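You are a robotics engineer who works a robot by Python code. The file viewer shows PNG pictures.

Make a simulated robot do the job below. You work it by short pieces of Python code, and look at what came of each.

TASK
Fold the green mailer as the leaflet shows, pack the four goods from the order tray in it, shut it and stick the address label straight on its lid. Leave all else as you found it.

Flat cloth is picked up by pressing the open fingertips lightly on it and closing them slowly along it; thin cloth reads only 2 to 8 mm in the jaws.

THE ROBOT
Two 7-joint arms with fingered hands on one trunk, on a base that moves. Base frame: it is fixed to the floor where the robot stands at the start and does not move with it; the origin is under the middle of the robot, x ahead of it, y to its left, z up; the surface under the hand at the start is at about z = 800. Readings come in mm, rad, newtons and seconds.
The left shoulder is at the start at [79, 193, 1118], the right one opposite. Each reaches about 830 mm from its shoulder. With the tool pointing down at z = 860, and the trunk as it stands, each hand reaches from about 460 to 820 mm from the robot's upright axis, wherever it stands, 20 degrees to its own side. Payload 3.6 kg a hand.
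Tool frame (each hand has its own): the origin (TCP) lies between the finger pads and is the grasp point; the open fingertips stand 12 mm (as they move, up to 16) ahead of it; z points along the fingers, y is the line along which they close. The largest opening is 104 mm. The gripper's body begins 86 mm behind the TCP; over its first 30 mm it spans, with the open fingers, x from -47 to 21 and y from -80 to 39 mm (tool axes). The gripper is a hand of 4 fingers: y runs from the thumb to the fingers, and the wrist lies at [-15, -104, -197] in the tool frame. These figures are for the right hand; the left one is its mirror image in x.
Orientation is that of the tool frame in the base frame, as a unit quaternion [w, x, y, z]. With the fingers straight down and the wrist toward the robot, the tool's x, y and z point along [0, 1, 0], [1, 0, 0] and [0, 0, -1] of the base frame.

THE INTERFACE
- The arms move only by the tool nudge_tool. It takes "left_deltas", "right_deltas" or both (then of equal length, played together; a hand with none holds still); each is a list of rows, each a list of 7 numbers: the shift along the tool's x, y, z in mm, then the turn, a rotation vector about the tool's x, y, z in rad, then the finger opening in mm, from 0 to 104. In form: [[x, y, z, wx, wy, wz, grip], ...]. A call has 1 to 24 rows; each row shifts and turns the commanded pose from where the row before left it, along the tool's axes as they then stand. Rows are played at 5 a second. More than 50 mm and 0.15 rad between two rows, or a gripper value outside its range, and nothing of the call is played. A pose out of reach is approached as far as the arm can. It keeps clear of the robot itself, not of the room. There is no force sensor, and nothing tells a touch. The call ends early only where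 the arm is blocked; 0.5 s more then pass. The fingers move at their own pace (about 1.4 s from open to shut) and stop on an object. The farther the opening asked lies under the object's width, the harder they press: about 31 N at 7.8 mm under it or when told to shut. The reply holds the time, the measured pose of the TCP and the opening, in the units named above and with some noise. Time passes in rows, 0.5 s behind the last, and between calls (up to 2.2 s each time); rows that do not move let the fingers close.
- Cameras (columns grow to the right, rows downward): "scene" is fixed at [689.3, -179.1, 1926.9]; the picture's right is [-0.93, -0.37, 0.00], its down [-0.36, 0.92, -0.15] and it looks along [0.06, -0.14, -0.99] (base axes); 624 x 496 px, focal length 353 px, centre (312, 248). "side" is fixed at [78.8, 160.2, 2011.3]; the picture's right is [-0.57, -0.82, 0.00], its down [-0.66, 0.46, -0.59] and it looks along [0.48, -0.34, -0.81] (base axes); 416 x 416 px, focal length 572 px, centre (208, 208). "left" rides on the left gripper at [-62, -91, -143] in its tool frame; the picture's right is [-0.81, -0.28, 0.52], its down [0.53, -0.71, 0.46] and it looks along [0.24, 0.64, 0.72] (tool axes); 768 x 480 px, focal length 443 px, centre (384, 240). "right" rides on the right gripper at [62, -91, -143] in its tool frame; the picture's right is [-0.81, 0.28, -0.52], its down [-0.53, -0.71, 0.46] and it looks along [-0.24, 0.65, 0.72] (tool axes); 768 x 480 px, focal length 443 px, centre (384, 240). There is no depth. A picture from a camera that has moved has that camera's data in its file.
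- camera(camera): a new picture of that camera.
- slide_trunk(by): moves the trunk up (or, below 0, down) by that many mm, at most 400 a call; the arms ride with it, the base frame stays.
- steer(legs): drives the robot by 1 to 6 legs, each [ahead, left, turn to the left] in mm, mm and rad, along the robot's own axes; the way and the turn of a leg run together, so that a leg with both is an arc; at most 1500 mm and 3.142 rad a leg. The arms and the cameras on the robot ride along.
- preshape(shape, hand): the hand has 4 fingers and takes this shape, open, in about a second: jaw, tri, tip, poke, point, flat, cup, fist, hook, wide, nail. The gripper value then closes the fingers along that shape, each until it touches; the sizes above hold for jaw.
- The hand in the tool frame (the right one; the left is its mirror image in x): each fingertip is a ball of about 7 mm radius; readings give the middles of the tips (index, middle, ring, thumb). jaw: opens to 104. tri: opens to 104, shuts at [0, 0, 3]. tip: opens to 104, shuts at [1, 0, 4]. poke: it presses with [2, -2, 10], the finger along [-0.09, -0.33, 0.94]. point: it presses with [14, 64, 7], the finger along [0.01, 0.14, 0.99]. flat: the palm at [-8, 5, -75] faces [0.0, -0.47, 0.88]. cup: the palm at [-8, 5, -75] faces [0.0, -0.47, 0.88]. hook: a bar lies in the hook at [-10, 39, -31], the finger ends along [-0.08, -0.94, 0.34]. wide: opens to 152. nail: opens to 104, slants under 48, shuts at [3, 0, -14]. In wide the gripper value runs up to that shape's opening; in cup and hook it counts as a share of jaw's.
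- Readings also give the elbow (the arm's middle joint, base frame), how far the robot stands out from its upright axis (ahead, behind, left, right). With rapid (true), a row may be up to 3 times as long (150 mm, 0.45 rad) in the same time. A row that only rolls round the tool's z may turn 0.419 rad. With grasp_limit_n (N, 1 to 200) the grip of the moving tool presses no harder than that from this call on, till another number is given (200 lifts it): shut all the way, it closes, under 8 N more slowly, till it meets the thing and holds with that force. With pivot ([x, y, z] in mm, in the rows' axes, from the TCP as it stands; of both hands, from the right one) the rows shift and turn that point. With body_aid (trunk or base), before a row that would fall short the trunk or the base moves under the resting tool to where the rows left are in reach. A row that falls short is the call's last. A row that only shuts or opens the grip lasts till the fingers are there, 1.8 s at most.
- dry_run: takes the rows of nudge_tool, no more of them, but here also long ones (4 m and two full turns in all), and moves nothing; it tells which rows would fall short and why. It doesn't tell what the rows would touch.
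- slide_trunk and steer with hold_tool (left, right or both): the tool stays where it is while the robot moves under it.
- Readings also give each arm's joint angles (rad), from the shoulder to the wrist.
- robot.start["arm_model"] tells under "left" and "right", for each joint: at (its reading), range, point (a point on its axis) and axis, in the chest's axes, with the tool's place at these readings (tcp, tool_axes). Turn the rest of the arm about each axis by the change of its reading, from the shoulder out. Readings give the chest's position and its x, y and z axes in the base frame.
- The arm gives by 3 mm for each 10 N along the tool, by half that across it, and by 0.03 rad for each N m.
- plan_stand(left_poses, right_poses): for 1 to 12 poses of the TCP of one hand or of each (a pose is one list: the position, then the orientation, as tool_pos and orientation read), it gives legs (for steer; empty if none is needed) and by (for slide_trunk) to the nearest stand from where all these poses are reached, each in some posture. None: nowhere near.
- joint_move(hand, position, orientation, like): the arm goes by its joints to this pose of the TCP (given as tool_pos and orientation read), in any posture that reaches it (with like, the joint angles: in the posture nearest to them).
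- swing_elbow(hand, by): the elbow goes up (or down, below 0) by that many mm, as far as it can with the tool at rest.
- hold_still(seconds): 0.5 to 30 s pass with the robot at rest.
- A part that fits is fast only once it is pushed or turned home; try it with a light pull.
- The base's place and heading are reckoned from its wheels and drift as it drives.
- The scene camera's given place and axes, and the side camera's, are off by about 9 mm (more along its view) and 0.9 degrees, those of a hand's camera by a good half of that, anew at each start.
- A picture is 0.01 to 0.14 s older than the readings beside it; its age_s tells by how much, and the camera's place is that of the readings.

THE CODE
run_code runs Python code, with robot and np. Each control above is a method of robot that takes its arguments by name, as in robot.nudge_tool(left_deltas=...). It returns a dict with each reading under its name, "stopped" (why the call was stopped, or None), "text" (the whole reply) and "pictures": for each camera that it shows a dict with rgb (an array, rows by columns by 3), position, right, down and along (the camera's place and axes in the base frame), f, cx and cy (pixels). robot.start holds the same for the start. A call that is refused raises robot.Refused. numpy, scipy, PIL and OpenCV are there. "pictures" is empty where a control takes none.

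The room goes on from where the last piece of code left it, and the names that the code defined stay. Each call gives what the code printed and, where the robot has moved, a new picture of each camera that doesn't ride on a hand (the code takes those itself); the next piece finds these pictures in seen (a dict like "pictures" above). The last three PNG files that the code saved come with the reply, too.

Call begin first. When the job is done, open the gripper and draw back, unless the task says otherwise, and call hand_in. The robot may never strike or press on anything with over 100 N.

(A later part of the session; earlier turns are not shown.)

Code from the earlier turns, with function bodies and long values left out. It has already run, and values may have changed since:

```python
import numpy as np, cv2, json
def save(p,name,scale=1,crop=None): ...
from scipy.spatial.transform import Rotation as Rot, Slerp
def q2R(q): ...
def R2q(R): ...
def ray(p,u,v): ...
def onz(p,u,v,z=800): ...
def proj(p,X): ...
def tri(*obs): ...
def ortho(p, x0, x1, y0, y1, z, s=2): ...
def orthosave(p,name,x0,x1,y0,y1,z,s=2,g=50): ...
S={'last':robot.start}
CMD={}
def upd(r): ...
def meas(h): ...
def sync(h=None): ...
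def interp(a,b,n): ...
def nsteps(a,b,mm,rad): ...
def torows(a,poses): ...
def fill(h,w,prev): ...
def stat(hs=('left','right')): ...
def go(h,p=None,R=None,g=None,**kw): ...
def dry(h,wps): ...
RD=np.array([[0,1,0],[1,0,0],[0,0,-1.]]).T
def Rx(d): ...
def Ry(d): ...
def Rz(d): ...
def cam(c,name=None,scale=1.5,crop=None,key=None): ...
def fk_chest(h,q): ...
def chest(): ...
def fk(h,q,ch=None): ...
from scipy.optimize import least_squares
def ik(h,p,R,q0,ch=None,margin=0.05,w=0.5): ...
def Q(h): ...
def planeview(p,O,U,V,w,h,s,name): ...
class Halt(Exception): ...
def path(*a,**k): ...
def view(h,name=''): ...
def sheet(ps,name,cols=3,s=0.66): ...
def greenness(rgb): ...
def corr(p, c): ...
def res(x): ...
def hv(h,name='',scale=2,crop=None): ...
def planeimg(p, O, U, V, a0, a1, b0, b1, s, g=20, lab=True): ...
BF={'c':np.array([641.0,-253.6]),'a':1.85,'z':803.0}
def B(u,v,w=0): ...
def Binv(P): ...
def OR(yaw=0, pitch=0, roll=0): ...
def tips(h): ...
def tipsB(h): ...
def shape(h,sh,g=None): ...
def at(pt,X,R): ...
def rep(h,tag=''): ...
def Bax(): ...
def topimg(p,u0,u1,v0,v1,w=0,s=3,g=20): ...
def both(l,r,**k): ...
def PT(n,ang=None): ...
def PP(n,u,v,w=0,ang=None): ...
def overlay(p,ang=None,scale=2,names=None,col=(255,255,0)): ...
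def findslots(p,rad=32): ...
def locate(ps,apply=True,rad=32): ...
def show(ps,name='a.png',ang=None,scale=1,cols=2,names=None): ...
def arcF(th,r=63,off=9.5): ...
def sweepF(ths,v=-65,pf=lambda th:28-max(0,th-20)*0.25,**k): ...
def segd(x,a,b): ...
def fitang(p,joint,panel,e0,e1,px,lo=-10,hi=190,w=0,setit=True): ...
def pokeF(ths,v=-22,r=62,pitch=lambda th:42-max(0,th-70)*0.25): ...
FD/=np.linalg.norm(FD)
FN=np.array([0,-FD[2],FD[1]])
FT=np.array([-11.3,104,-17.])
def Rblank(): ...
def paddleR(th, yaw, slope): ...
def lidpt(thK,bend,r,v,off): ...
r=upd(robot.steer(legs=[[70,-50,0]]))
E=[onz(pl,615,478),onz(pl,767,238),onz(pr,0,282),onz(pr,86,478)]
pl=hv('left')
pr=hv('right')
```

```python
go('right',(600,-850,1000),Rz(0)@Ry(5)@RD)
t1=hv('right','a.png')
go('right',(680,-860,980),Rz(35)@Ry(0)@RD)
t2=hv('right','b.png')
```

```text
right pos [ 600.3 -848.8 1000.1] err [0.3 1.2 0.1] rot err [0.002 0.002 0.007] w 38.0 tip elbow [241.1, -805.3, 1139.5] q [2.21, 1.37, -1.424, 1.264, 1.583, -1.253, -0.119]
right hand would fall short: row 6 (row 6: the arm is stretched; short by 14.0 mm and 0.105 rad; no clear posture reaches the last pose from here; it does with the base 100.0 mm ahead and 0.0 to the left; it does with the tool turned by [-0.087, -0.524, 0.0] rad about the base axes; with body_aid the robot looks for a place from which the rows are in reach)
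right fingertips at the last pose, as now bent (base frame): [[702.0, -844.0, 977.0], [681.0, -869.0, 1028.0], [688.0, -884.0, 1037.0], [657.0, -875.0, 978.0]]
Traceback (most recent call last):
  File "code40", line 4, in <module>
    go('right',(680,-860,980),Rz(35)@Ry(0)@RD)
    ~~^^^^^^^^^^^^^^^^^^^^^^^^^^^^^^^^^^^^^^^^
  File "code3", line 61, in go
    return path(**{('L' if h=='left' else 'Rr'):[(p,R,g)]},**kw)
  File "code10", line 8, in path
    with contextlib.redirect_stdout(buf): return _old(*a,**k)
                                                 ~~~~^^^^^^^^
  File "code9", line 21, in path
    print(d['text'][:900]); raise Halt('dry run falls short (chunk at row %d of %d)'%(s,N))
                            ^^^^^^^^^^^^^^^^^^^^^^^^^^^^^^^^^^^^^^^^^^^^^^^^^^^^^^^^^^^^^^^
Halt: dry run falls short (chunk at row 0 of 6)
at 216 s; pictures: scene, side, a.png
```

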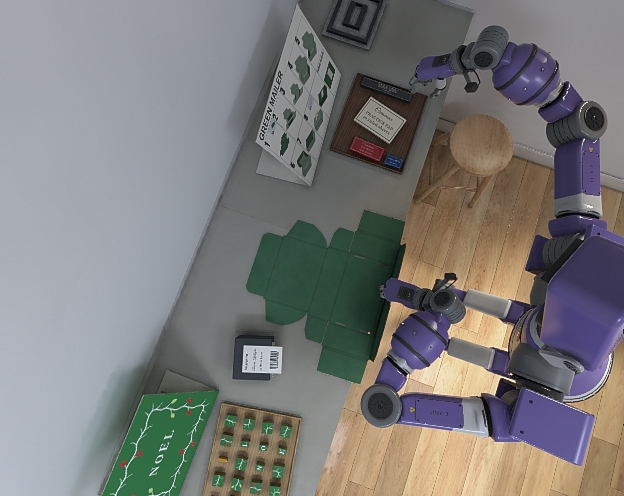

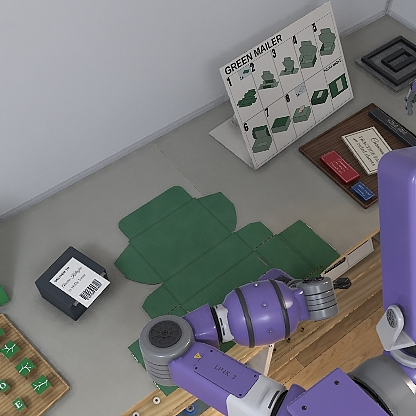

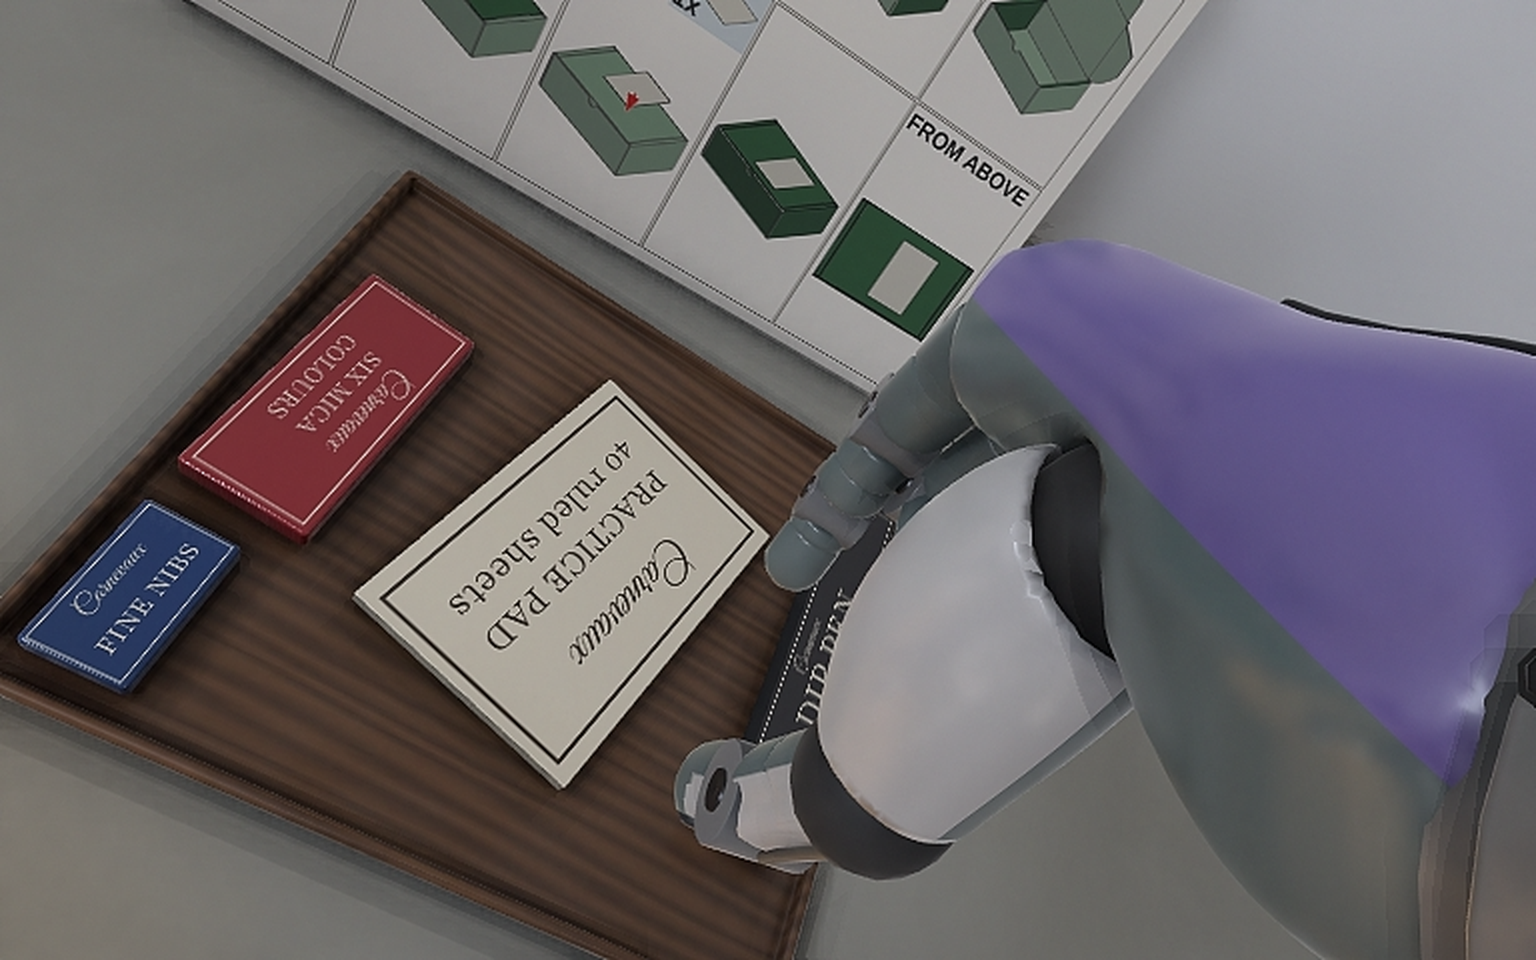

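```python
go('right',(620,-640,950),Rz(-50)@Ry(0)@RD)
t2=hv('right','b.png')
```

```text
right pos [ 620.  -641.   951.8] err [ 0.  -1.   1.8] rot err [-0.004  0.001  0.002] w 38.0 tip elbow [324.0, -763.6, 1129.7] q [2.185, 1.065, -1.545, 1.901, 0.977, -1.709, 1.641]
at 219 s; pictures: scene, side, b.png
```

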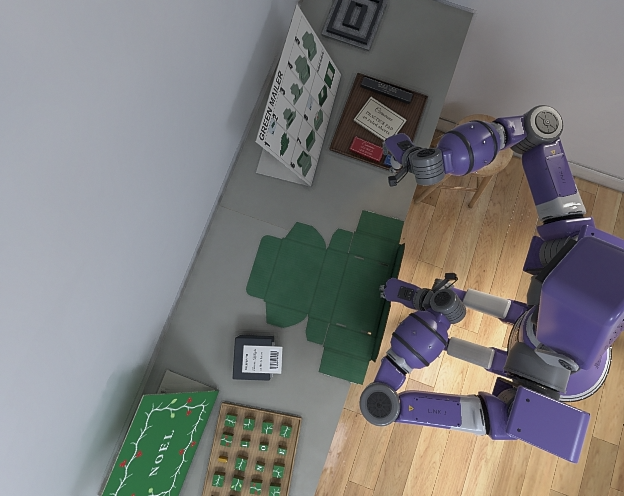

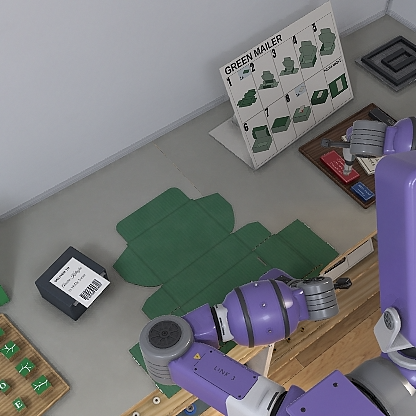

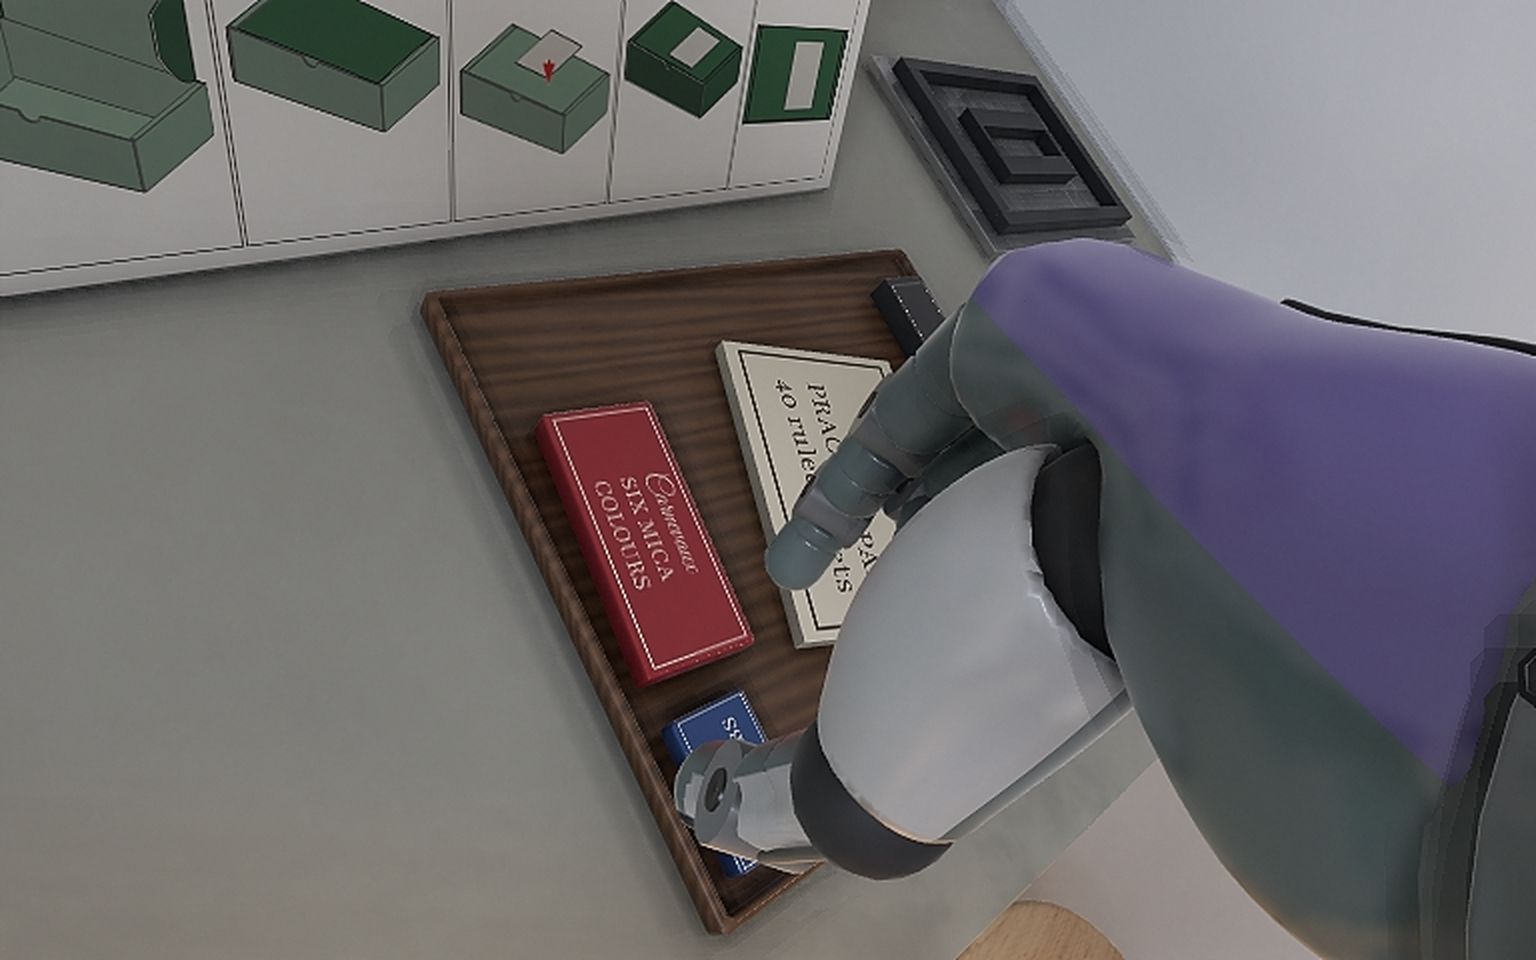

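```python
def t2x(*o): 
    X,e=tri(*[(p,u/2,v/2) for p,u,v in o]); return X.round(1),np.round(np.abs(e).max(),1)
print('red FL',t2x((t1,374,281),(t2,552,421)))
print('red FR',t2x((t1,467,342),(t2,646,407)))
print('red NR',t2x((t1,302,526),(t2,746,636)))
print('red NL',t2x((t1,185,460),(t2,654,671)))
print('blue FR',t2x((t1,236,548),(t2,741,696)))
print('blue FL',t2x((t1,149,505),(t2,679,727)))
print('pad FL',t2x((t1,612,380),(t2,723,341)))
print('pad NL',t2x((t1,354,594),(t2,807,642)))
print('tray FL',t2x((t1,411,173),(t2,427,296)))
for u,v in [(0,293),(828,186)]: print('leaflet',onz(t2,u/2,v/2,802))
print('padcorners',[onz(t1,u/2,v/2,814).round(1) for u,v in [(612,380),(354,594),(565,786),(770,537)]])
```

```text
red FL (array([ 744.7, -694.1,  817.7]), np.float64(1.0))
red FR (array([ 744.3, -737.8,  817.2]), np.float64(0.5))
red NR (array([ 640.4, -733.5,  817.3]), np.float64(1.5))
red NL (array([ 640.8, -690.2,  817.9]), np.float64(2.5))
blue FR (array([ 621.7, -721. ,  816.2]), np.float64(0.2))
blue FL (array([ 620.7, -691.4,  816.7]), np.float64(0.9))
pad FL (array([ 773.1, -797.7,  813.1]), np.float64(0.5))
pad NL (array([ 629.1, -761.6,  814.6]), np.float64(1.5))
tray FL (array([ 811.3, -671. ,  809.2]), np.float64(0.9))
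leaflet [ 828.281 -544.83   802.   ]
leaflet [ 878.79  -947.063  802.   ]
padcorners [array([ 771.9, -797.6,  814. ]), array([ 628.1, -761.3,  814. ]), array([ 603.9, -862.6,  814. ]), array([ 746.3, -898.7,  814. ])]
at 219 s; pictures: none, as the robot has not moved
```

```python
def padR(yaw,slope,psi):
    y=np.radians(yaw); s=np.radians(slope); t=np.radians(psi)
    f=np.array([np.cos(y)*np.cos(s),np.sin(y)*np.cos(s),-np.sin(s)]); n=np.array([-np.sin(t),0,np.cos(t)])
    n=n-f*(n@f); n/=np.linalg.norm(n)
    return Rblank()@np.c_[np.cross(f,n),f,n]@np.c_[[1,0,0],FD,FN].T
go('right',B(60,-240,190),OR(30,0),quiet=True)
pr=hv('right'); locate([pr],rad=45)
shape('right','flat',0); print(S['last']['right_fingertips'])
for pos,R in [(B(150,-190,180),padR(55,30,140)),(B(170,-190,170),padR(65,20,90)),(B(190,-190,150),padR(70,20,45)),(B(205,-200,110),padR(70,22,0))]:
    go('right',at(FT,pos,R),R)
```

```text
blank [ 534.912 -253.51     5.487] n 1 res [-0.  0.]
[[11.7, 97.0, -24.9], [-9.8, 106.4, -18.7], [-32.7, 98.0, -22.3], [41.5, 55.5, -46.3]]
right pos [ 611.2 -481.5  964. ] err [-1.5 -0.5  1.1] rot err [ 0.001 -0.002  0.005] w 0.0 flat elbow [327.5, -762.9, 1090.5] q [1.906, 1.052, -1.278, 1.618, 2.054, -1.014, -0.161]
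right pos [ 624.5 -460.3  995.4] err [ 0.3 -0.4  0.6] rot err [ 0.003  0.001 -0.002] w 0.0 flat elbow [354.4, -734.3, 1062.3] q [1.798, 0.915, -1.227, 1.271, 2.513, -1.178, 0.115]
right pos [ 680.  -452.  1034.1] err [-0.   0.6  0. ] rot err [-0.001  0.001  0.005] w 0.0 flat elbow [385.7, -694.5, 1036.8] q [1.724, 0.723, -1.004, 0.97, 2.51, -1.356, 0.88]
right pos [ 759.5 -466.1 1014.6] err [-1.3  1.6  1.5] rot err [ 0.002  0.005 -0.005] w 0.0 flat elbow [402.8, -671.2, 1024.9] q [1.7, 0.634, -0.946, 0.803, 2.471, -1.262, 1.642]
at 231 s; pictures: scene, side
```

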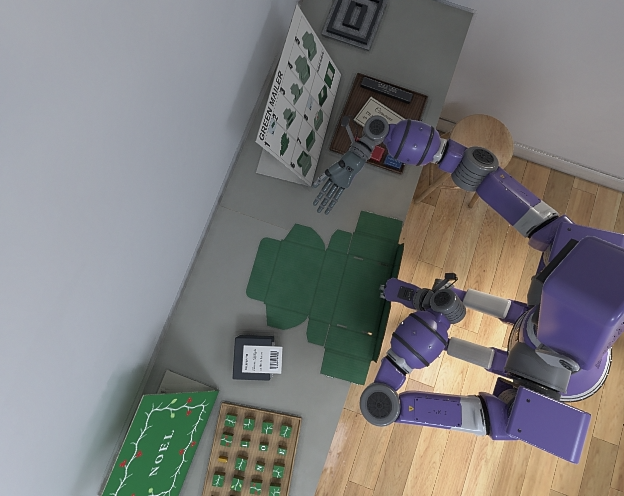

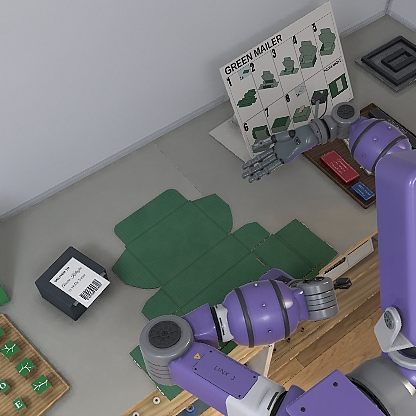

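```python
BF['c']=np.array([535.5,-258.]); BF['a']=1.5
pl=hv('left'); pr=hv('right'); show([pl,pr])
print([ (m,X.round(1)) for p in (pl,pr) for m,X in findslots(p,45)])
```

```text
[(array([  40.4, -111.4]), array([ 587.5, -358.7]))]
at 231 s; pictures: a.png
```

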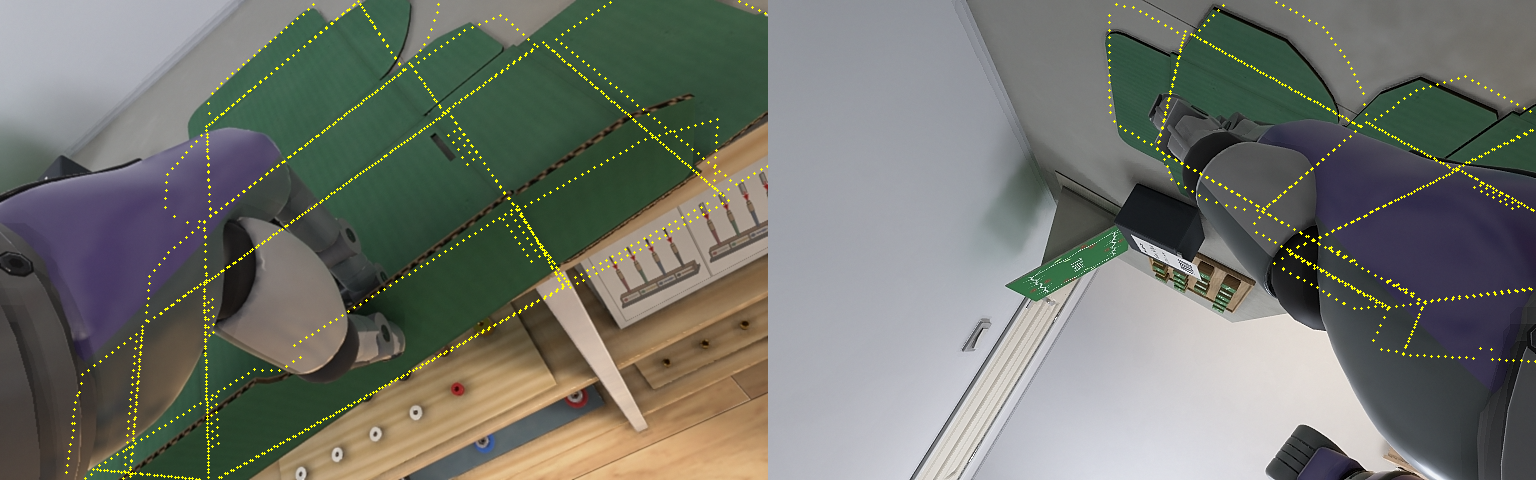

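```python
def locpts(obs,apply=True):
    keep=dict(BF)
    def f(x):
        BF['c']=x[:2];BF['a']=x[2]
        return np.ravel([proj(p,B(*m))-px for p,px,m in obs])
    s=least_squares(f,np.r_[keep['c'],keep['a']]); print('blank',s.x,s.fun.round(1))
    if apply: BF['c']=s.x[:2];BF['a']=s.x[2]
    else: BF.update(keep)
locpts([(pr,(449,10),(269,-170.5,0)),(pr,(654,80),(131,-187,0)),(pl,(442,146),(40.4,-111.4,0)),(pl,(563,267),(-77,-115,0))])
show([pl,pr])
```

```text
blank [ 533.18  -255.19     7.141] [-3.  -0.2 -0.4  0.5  4.2  0.3 -0.9  1.6]
at 231 s; pictures: a.png
```

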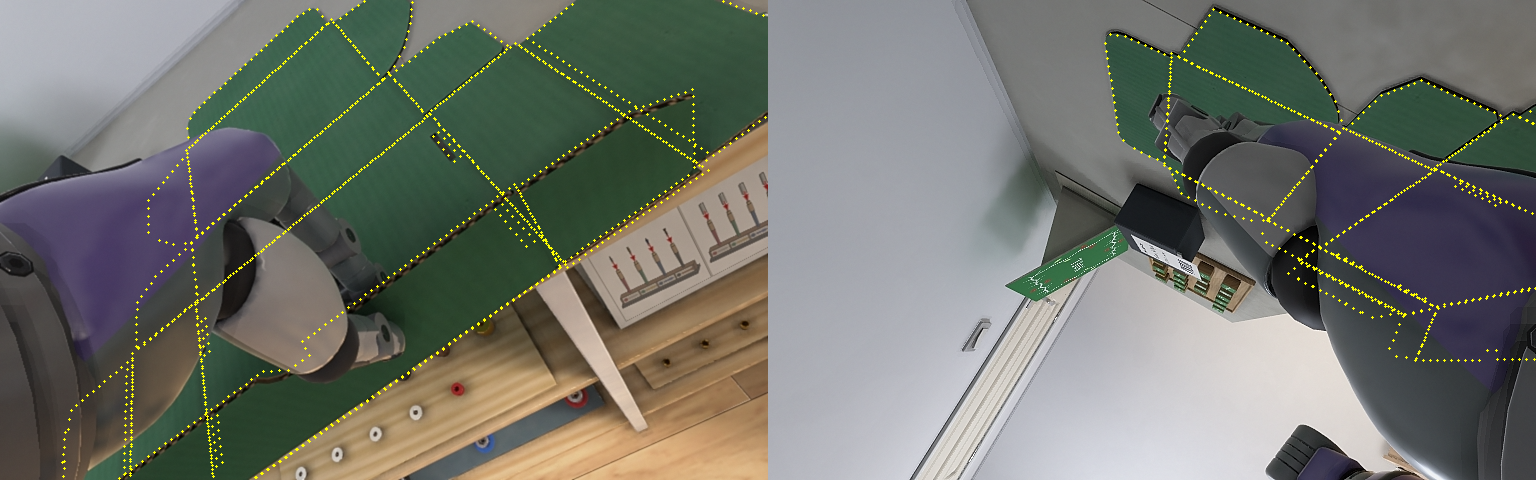

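```python
P0=CMD['left'][0].copy(); R0=Rz(-6)@CMD['left'][1]
go('left',P0+[2,0,0],R0,rad=0.02,quiet=True); upd(robot.hold_still(seconds=1.5))
pl=hv('left'); pr=hv('right')
BF['a']=1.5; BF['c']=np.array([537.,-261.])
show([pl,pr]); P0=CMD['left'][0].copy(); R0=CMD['left'][1].copy(); stat(['left'])
```

```text
left pos [ 463.3 -302.6  856.7] err [-1.1  0.1  2.7] rot err [-0.007 -0.001  0.   ] w 0.1 jaw elbow [431.8, 2.6, 1053.1] q [1.895, 0.487, -1.639, 2.398, 0.674, -1.756, 1.775]
at 234 s; pictures: scene, side, a.png
```

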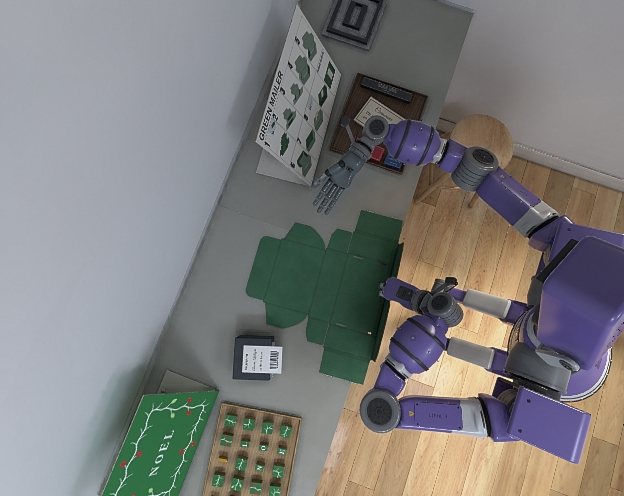

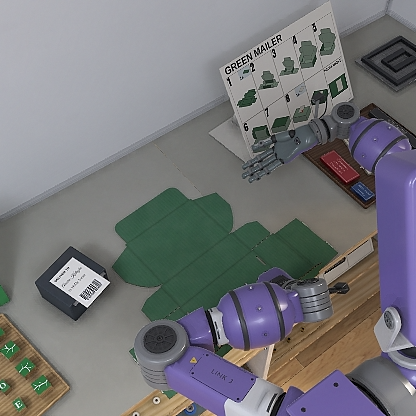

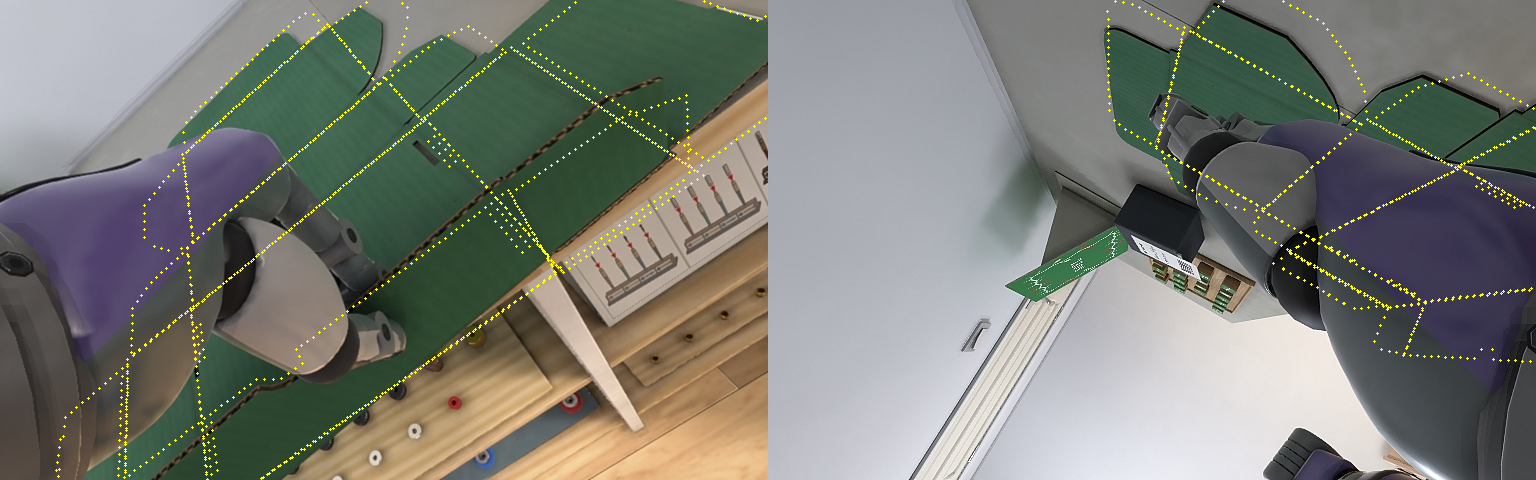

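```python
BF['c']=np.array([534.5,-255.2]); BF['a']=7.0
R0=OR(-4,0); P0=P0+np.array([0,20,0])
go('left',P0,R0,rad=0.04,mm=4,quiet=True)
BF['c']=np.array([535.,-239.5]); BF['a']=3.8
pl=hv('left'); pr=hv('right'); show([pl,pr],'a.png')
def tilt(pitch,roll,extra=0):
    piv=B(362,70,-3); U,Vv,W=Bax()
    M=Rot.from_rotvec(Vv*np.radians(pitch)).as_matrix()@Rot.from_rotvec(-U*np.radians(roll)).as_matrix()
    return piv+M@(P0-piv), Rot.from_rotvec(Vv*np.radians(extra)).as_matrix()@M@R0
P,R=tilt(13,7,-6); print(P); dry('left',[(P,R)])
```

```text
[ 490.08  -273.555  963.008]
every row is in reach
left fingertips at the last pose, as now bent (base frame): [[492.0, -280.0, 961.0], [492.0, -263.0, 959.0], [489.0, -245.0, 961.0], [480.0, -274.0, 963.0]]
at 235 s; pictures: scene, side, a.png
```

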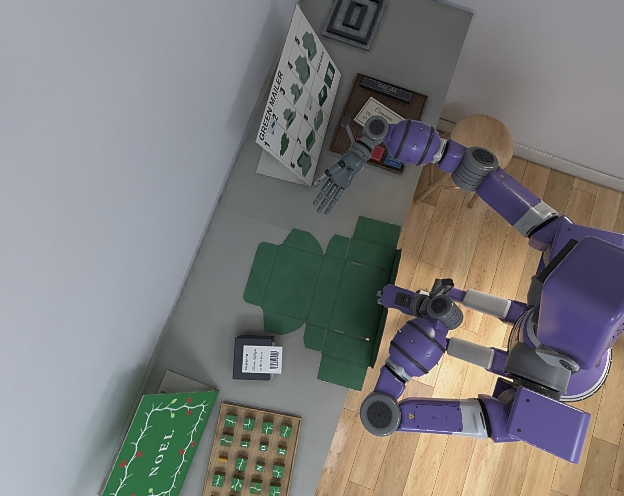

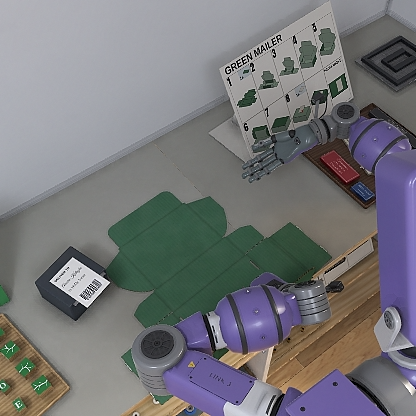

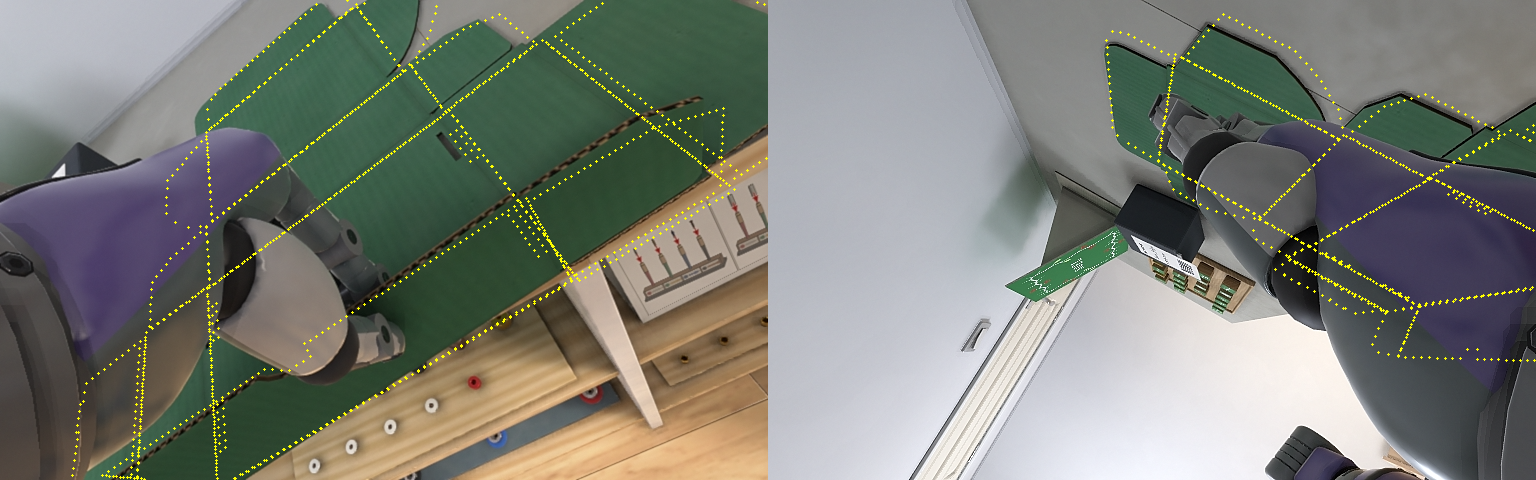

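```python
P0=P0+np.array([0,-25,0]); R0=Rz(-3)@R0
go('left',P0,R0,rad=0.04,mm=4,quiet=True)
pl=hv('left'); pr=hv('right')
BF['c']=np.array([535.,-260.]); BF['a']=6.5
im=[overlay(pl,scale=1),overlay(pr,scale=1)]
path(L=[tilt(13*k/6,7*k/6,-6*k/6) for k in range(1,7)],mm=10)
pl2=hv('left'); pr2=hv('right'); sheet(im+[pl2,pr2],'a.png',2,1)
```

```text
left pos [ 490.2 -298.1  966.2] err [ 0.5 -0.8  2.6] rot err [ 0.002 -0.    -0.003] w 0.1 jaw elbow [425.2, 25.1, 1104.7] q [2.021, 0.572, -1.292, 2.316, 1.105, -1.738, 1.679]
at 239 s; pictures: scene, side, a.png
```

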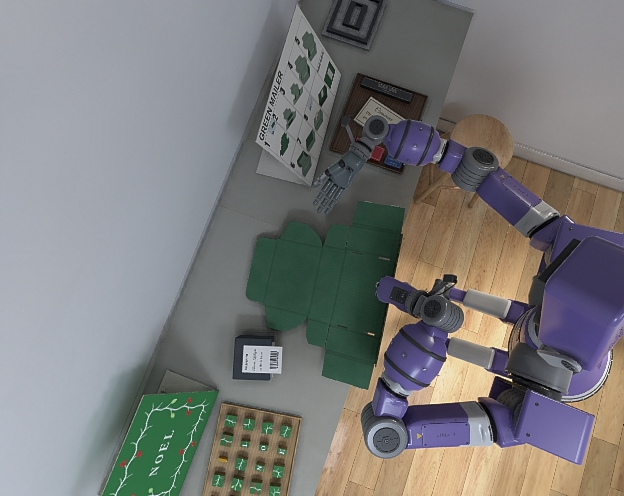

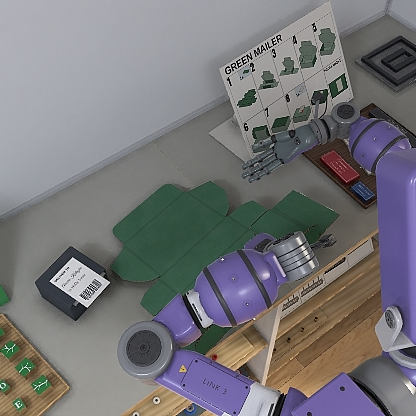

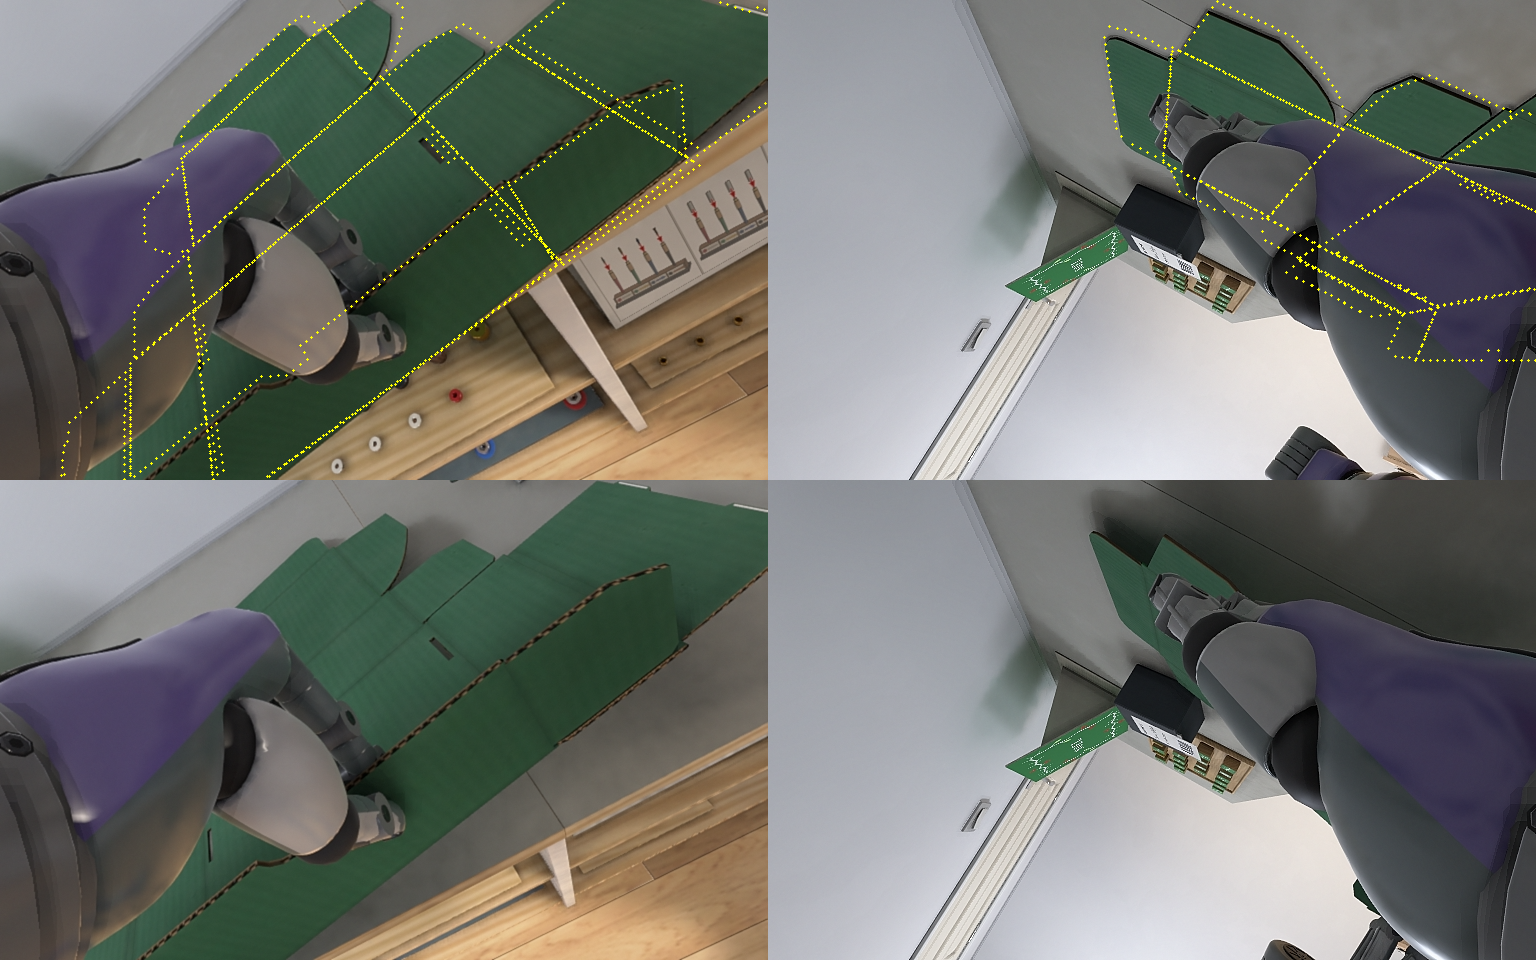

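```python
BF['c']=np.array([535.,-259.]); BF['a']=7.6
for n,a,b in [('wing far',(386,34),(397,56)),('wing near',(407,49),(464,101)),('tuck',(318,58),(325,53))]:
    X,e=tri((pl2,*a),(pr2,*b)); print(n,X.round(1),Binv(X).round(1),e)
print(tipsB('right'))
```

```text
wing far [ 834.2 -385.4  848. ] [ 279.8 -164.8   45. ] [array([-0., -0.]), array([ 0.1, -0.1])]
wing near [ 780.5 -392.7  857.9] [ 225.7 -165.    54.9] [array([0.5, 0.3]), array([-0.8,  0.4])]
tuck [ 903.8 -305.9  824.2] [359.3 -95.2  21.2] [array([-1.4, -1.3]), array([ 2.2, -1.4])]
[[ 214.367 -218.589  113.511]
 [ 198.164 -201.356  108.078]
 [ 174.305 -199.251  113.928]
 [ 225.497 -264.001  139.882]]
at 239 s; pictures: none, as the robot has not moved
```

```python
FT=np.array([-9.8,106.4,-18.7])
R=padR(72,22,0)
go('right',at(FT,B(205,-192,50),R),R,mm=15,quiet=True)
go('right',at(FT,B(205,-190,14),R),R,mm=10); print(tipsB('right').round(0))
go('right',at(FT,B(222,-120,13),R),R,mm=10); print(tipsB('right').round(0))
pl2=hv('left'); pr2=hv('right'); sheet([pl2,pr2],'a.png',2,1)
```

```text
right hand would fall short: row 4 (row 4: the arm is stretched; short by 6.0 mm and 0.0 rad; the last pose is in reach with the trunk moved by -150.0 mm; with body_aid the robot looks for a place from which the rows are in reach)
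right fingertips at the last pose, as now bent (base frame): [[782.0, -435.0, 859.0], [762.0, -422.0, 854.0], [738.0, -426.0, 860.0], [802.0, -478.0, 885.0]]
Traceback (most recent call last):
  File "code50", line 4, in <module>
    go('right',at(FT,B(205,-192,50),R),R,mm=15,quiet=True)
    ~~^^^^^^^^^^^^^^^^^^^^^^^^^^^^^^^^^^^^^^^^^^^^^^^^^^^^
  File "code3", line 61, in go
    return path(**{('L' if h=='left' else 'Rr'):[(p,R,g)]},**kw)
  File "code10", line 8, in path
    with contextlib.redirect_stdout(buf): return _old(*a,**k)
                                                 ~~~~^^^^^^^^
  File "code9", line 21, in path
    print(d['text'][:900]); raise Halt('dry run falls short (chunk at row %d of %d)'%(s,N))
                            ^^^^^^^^^^^^^^^^^^^^^^^^^^^^^^^^^^^^^^^^^^^^^^^^^^^^^^^^^^^^^^^
Halt: dry run falls short (chunk at row 0 of 4)
at 239 s; pictures: scene, side
```

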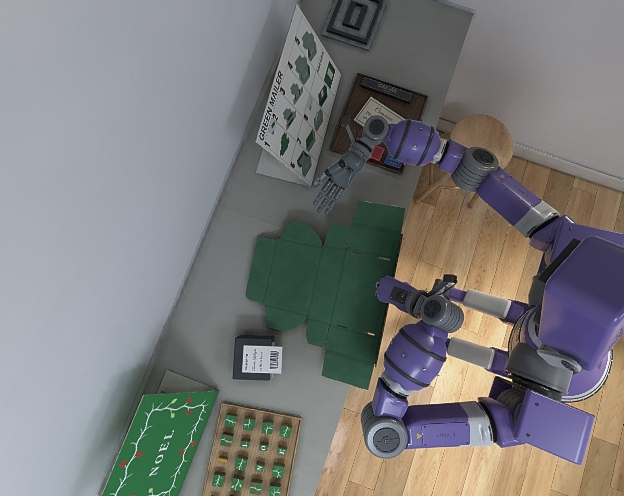

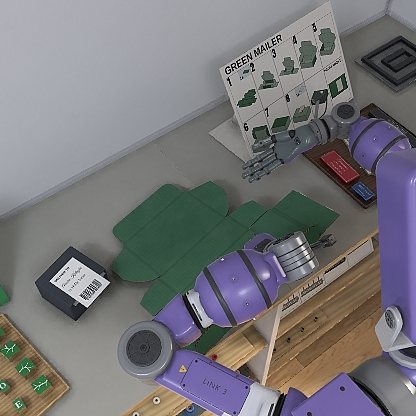

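```python
r=upd(robot.slide_trunk(by=-70,hold_tool='both')); print(r['stopped'],r['chest position'],r['chest axes']); stat()
c0,C0=chest()
def sweeplist(yawoff=0):
    out=[]
    for thK,bend,yaw,sl,r,v,off in [(0,0,68,22,146,-120,-13),(10,10,70,20,146,-115,0),(25,17,74,16,142,-108,10),(45,17,80,10,136,-102,10),(65,16,84,4,130,-100,10),(90,15,88,0,122,-98,10),(110,13,88,0,116,-98,10),(125,12,88,0,112,-98,10)]:
        R=padR(yaw+yawoff,sl,thK+bend); out.append((thK,at(FT,lidpt(thK,bend,r,v,off),R),R))
    return out
for dx,dy in [(0,0),(30,-20)]:
    ch=(c0+[dx,dy,0],C0); q=Q('right')
    for thK,P,R in sweeplist():
        q,e1,e2=ik('right',P,R,q,ch,w=0.3); pts=fk('right',q,ch)[2]
        print(thK,q.round(2),round(e1,1),round(e2,3),'wrist',pts[6].round(0),pts[5].round(0),'elbow',pts[3].round(0))
    q,e1,e2=ik('left',B(-58,-70,8),OR(0,0),Q('left'),ch); print('left',q.round(2),e1,e2)
```

```text
None [144.1, -313.4, 1065.8] [[0.8183, 0.0014, -0.5748], [-0.0017, 1.0, 0.0], [0.5748, 0.001, 0.8183]]
left pos [ 490.9 -296.4  965.7] err [1.2 0.9 2.1] rot err [ 0.003 -0.001 -0.003] w 0.1 jaw elbow [440.9, 15.5, 1072.8] q [2.211, 0.532, -1.154, 2.283, 1.306, -1.843, 1.682]
right pos [ 760.7 -468.3 1015.7] err [-0.1 -0.6  2.6] rot err [-0.    -0.    -0.002] w 0.0 flat elbow [401.1, -693.5, 979.9] q [1.829, 0.719, -0.944, 0.976, 2.463, -1.215, 1.805]
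0 [ 1.7   0.53 -0.97  0.9   2.43 -1.07  1.65] 0.0 0.0 wrist [ 716. -542.  912.] [ 703. -595.  921.] elbow [ 418. -642.  938.]
10 [ 1.7   0.53 -0.92  0.92  2.41 -1.2   1.32] 0.0 0.0 wrist [ 711. -543.  927.] [ 704. -597.  934.] elbow [ 418. -643.  939.]
25 [ 1.69  0.53 -0.85  0.93  2.4  -1.36  0.94] 0.0 0.0 wrist [ 704. -548.  939.] [ 704. -602.  946.] elbow [ 418. -644.  939.]
45 [ 1.66  0.54 -0.78  0.98  2.42 -1.52  0.61] 0.0 0.0 wrist [ 689. -556.  945.] [ 698. -611.  949.] elbow [ 411. -650.  933.]
65 [ 1.56  0.59 -0.7   1.1   2.43 -1.58  0.31] 0.0 0.0 wrist [ 665. -564.  935.] [ 678. -617.  937.] elbow [ 393. -663.  914.]
90 [ 1.41  0.64 -0.61  1.27  2.39 -1.61 -0.09] 0.0 0.0 wrist [ 630. -569.  916.] [ 647. -621.  919.] elbow [ 364. -678.  889.]
110 [ 1.27  0.7  -0.53  1.44  2.31 -1.56 -0.38] 0.0 0.0 wrist [ 597. -574.  900.] [ 612. -626.  906.] elbow [ 333. -694.  872.]
125 [ 1.16  0.72 -0.48  1.52  2.25 -1.52 -0.62] 0.0 0.0 wrist [ 577. -576.  882.] [ 590. -629.  890.] elbow [ 311. -700.  860.]
left [ 2.01  0.3  -1.59  2.25  0.8  -1.91  1.97] 0.0007861080991038048 6.369656153565514e-06
0 [ 1.63  0.62 -0.99  1.16  2.41 -0.93  1.73] 0.0 0.0 wrist [ 716. -542.  912.] [ 703. -595.  921.] elbow [ 428. -686.  927.]
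10 [ 1.62  0.61 -0.92  1.18  2.39 -1.06  1.4 ] 0.0 0.0 wrist [ 711. -543.  927.] [ 704. -597.  934.] elbow [ 428. -685.  926.]
25 [ 1.6   0.6  -0.84  1.19  2.38 -1.23  1.02] 0.0 0.0 wrist [ 704. -548.  939.] [ 704. -602.  946.] elbow [ 427. -684.  923.]
45 [ 1.56  0.61 -0.76  1.23  2.41 -1.39  0.68] 0.0 0.0 wrist [ 689. -556.  945.] [ 698. -611.  949.] elbow [ 421. -687.  915.]
65 [ 1.46  0.63 -0.67  1.33  2.42 -1.47  0.37] 0.0 0.0 wrist [ 665. -564.  935.] [ 678. -617.  937.] elbow [ 402. -696.  897.]
90 [ 1.31  0.67 -0.58  1.47  2.37 -1.51 -0.03] 0.0 0.0 wrist [ 630. -569.  916.] [ 647. -621.  919.] elbow [ 374. -707.  875.]
110 [ 1.17  0.72 -0.5   1.61  2.29 -1.47 -0.32] 0.0 0.0 wrist [ 597. -574.  900.] [ 612. -626.  906.] elbow [ 342. -720.  860.]
125 [ 1.06  0.73 -0.45  1.68  2.22 -1.44 -0.57] 0.0 0.0 wrist [ 577. -576.  882.] [ 590. -629.  890.] elbow [ 320. -725.  849.]
left [ 2.02  0.33 -1.63  2.39  0.83 -1.96  2.07] 0.0009646349955735845 8.344948762369234e-06
at 241 s; pictures: scene, side
```

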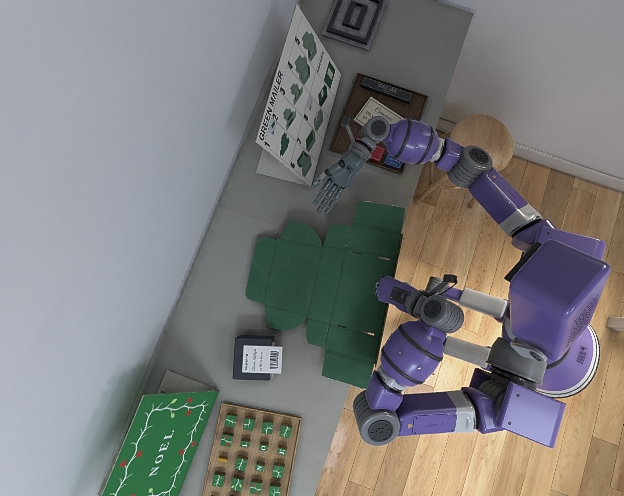

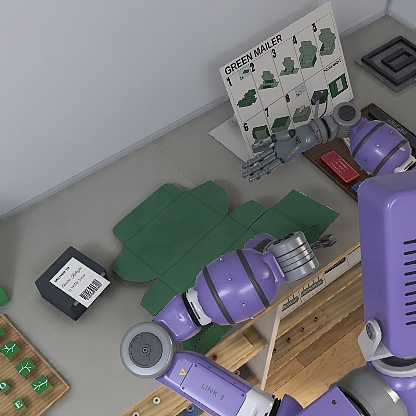

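```python
R=padR(70,22,0)
go('right',at(FT,B(203,-192,50),R),R,mm=15,quiet=True)
go('right',at(FT,B(200,-190,15),R),R,mm=10); print(tipsB('right').round(0))
go('right',at(FT,B(223,-120,14),R),R,mm=10); print(tipsB('right').round(0))
pl2=hv('left'); pr2=hv('right'); sheet([pl2,pr2],'a.png',2,1)
```

```text
right pos [ 760.8 -454.9  921.5] err [-0.2 -0.2  0.5] rot err [0.    0.001 0.002] w 0.0 flat elbow [407.7, -662.8, 945.6] q [1.705, 0.604, -0.909, 0.787, 2.445, -1.293, 1.59]
[[ 216. -207.   21.]
 [ 200. -190.   15.]
 [ 176. -189.   21.]
 [ 229. -252.   47.]]
right pos [ 772.8 -380.2  920.7] err [-1.7  2.1  0.7] rot err [0.    0.001 0.002] w 0.0 flat elbow [426.4, -634.7, 946.4] q [1.726, 0.501, -0.97, 0.84, 2.431, -1.14, 1.634]
[[ 238. -134.   20.]
 [ 221. -118.   15.]
 [ 197. -117.   21.]
 [ 251. -179.   47.]]
at 245 s; pictures: scene, side, a.png
```

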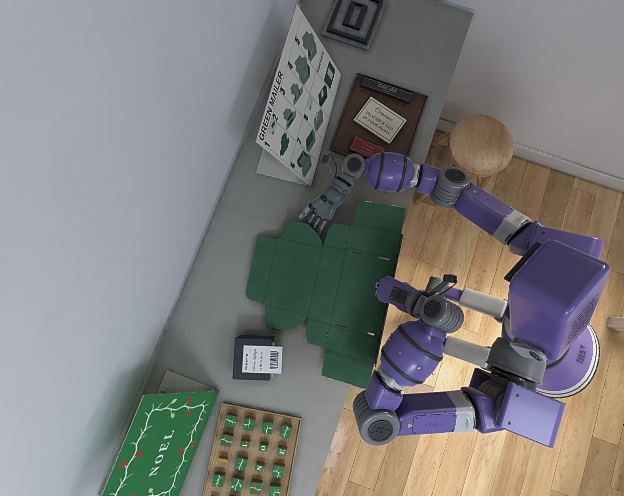

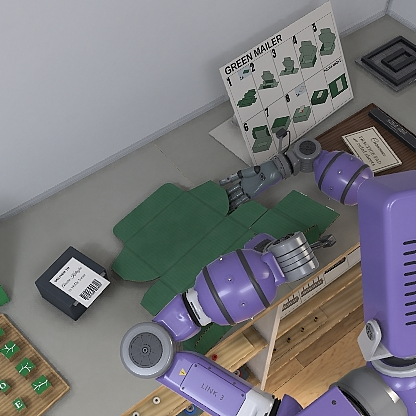

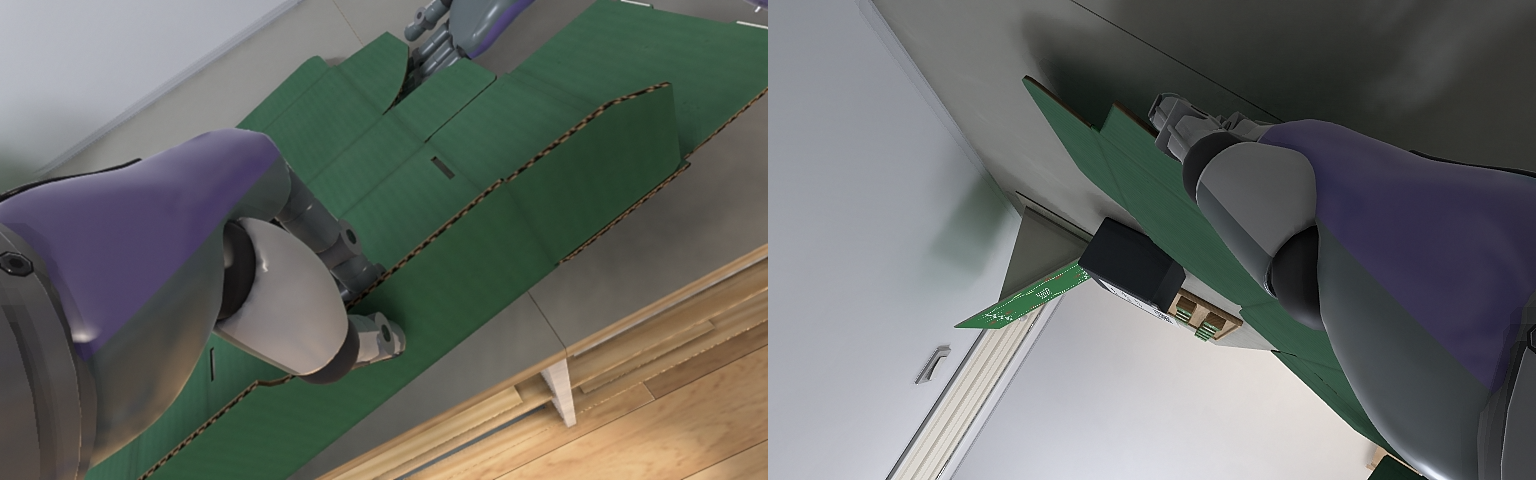

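```python
keep=dict(BF); BF['c']=np.array([535.,-260.]); BF['a']=6.5
path(L=[tilt(13*k/6,7*k/6,-6*k/6) for k in (5,4,3,2,1,0.3)],mm=10)
BF.update(keep)
go('left',g=60,quiet=True)
pl=hv('left'); pr=hv('right'); show([pl,pr])
```

```text
left pos [ 467.  -307.8  860.7] err [ 2.  -0.5  1.1] rot err [-0.003  0.002  0.003] w 0.1 jaw elbow [457.3, -15.9, 1071.9] q [2.258, 0.428, -1.597, 2.431, 1.028, -1.775, 1.957]
at 250 s; pictures: scene, side, a.png
```

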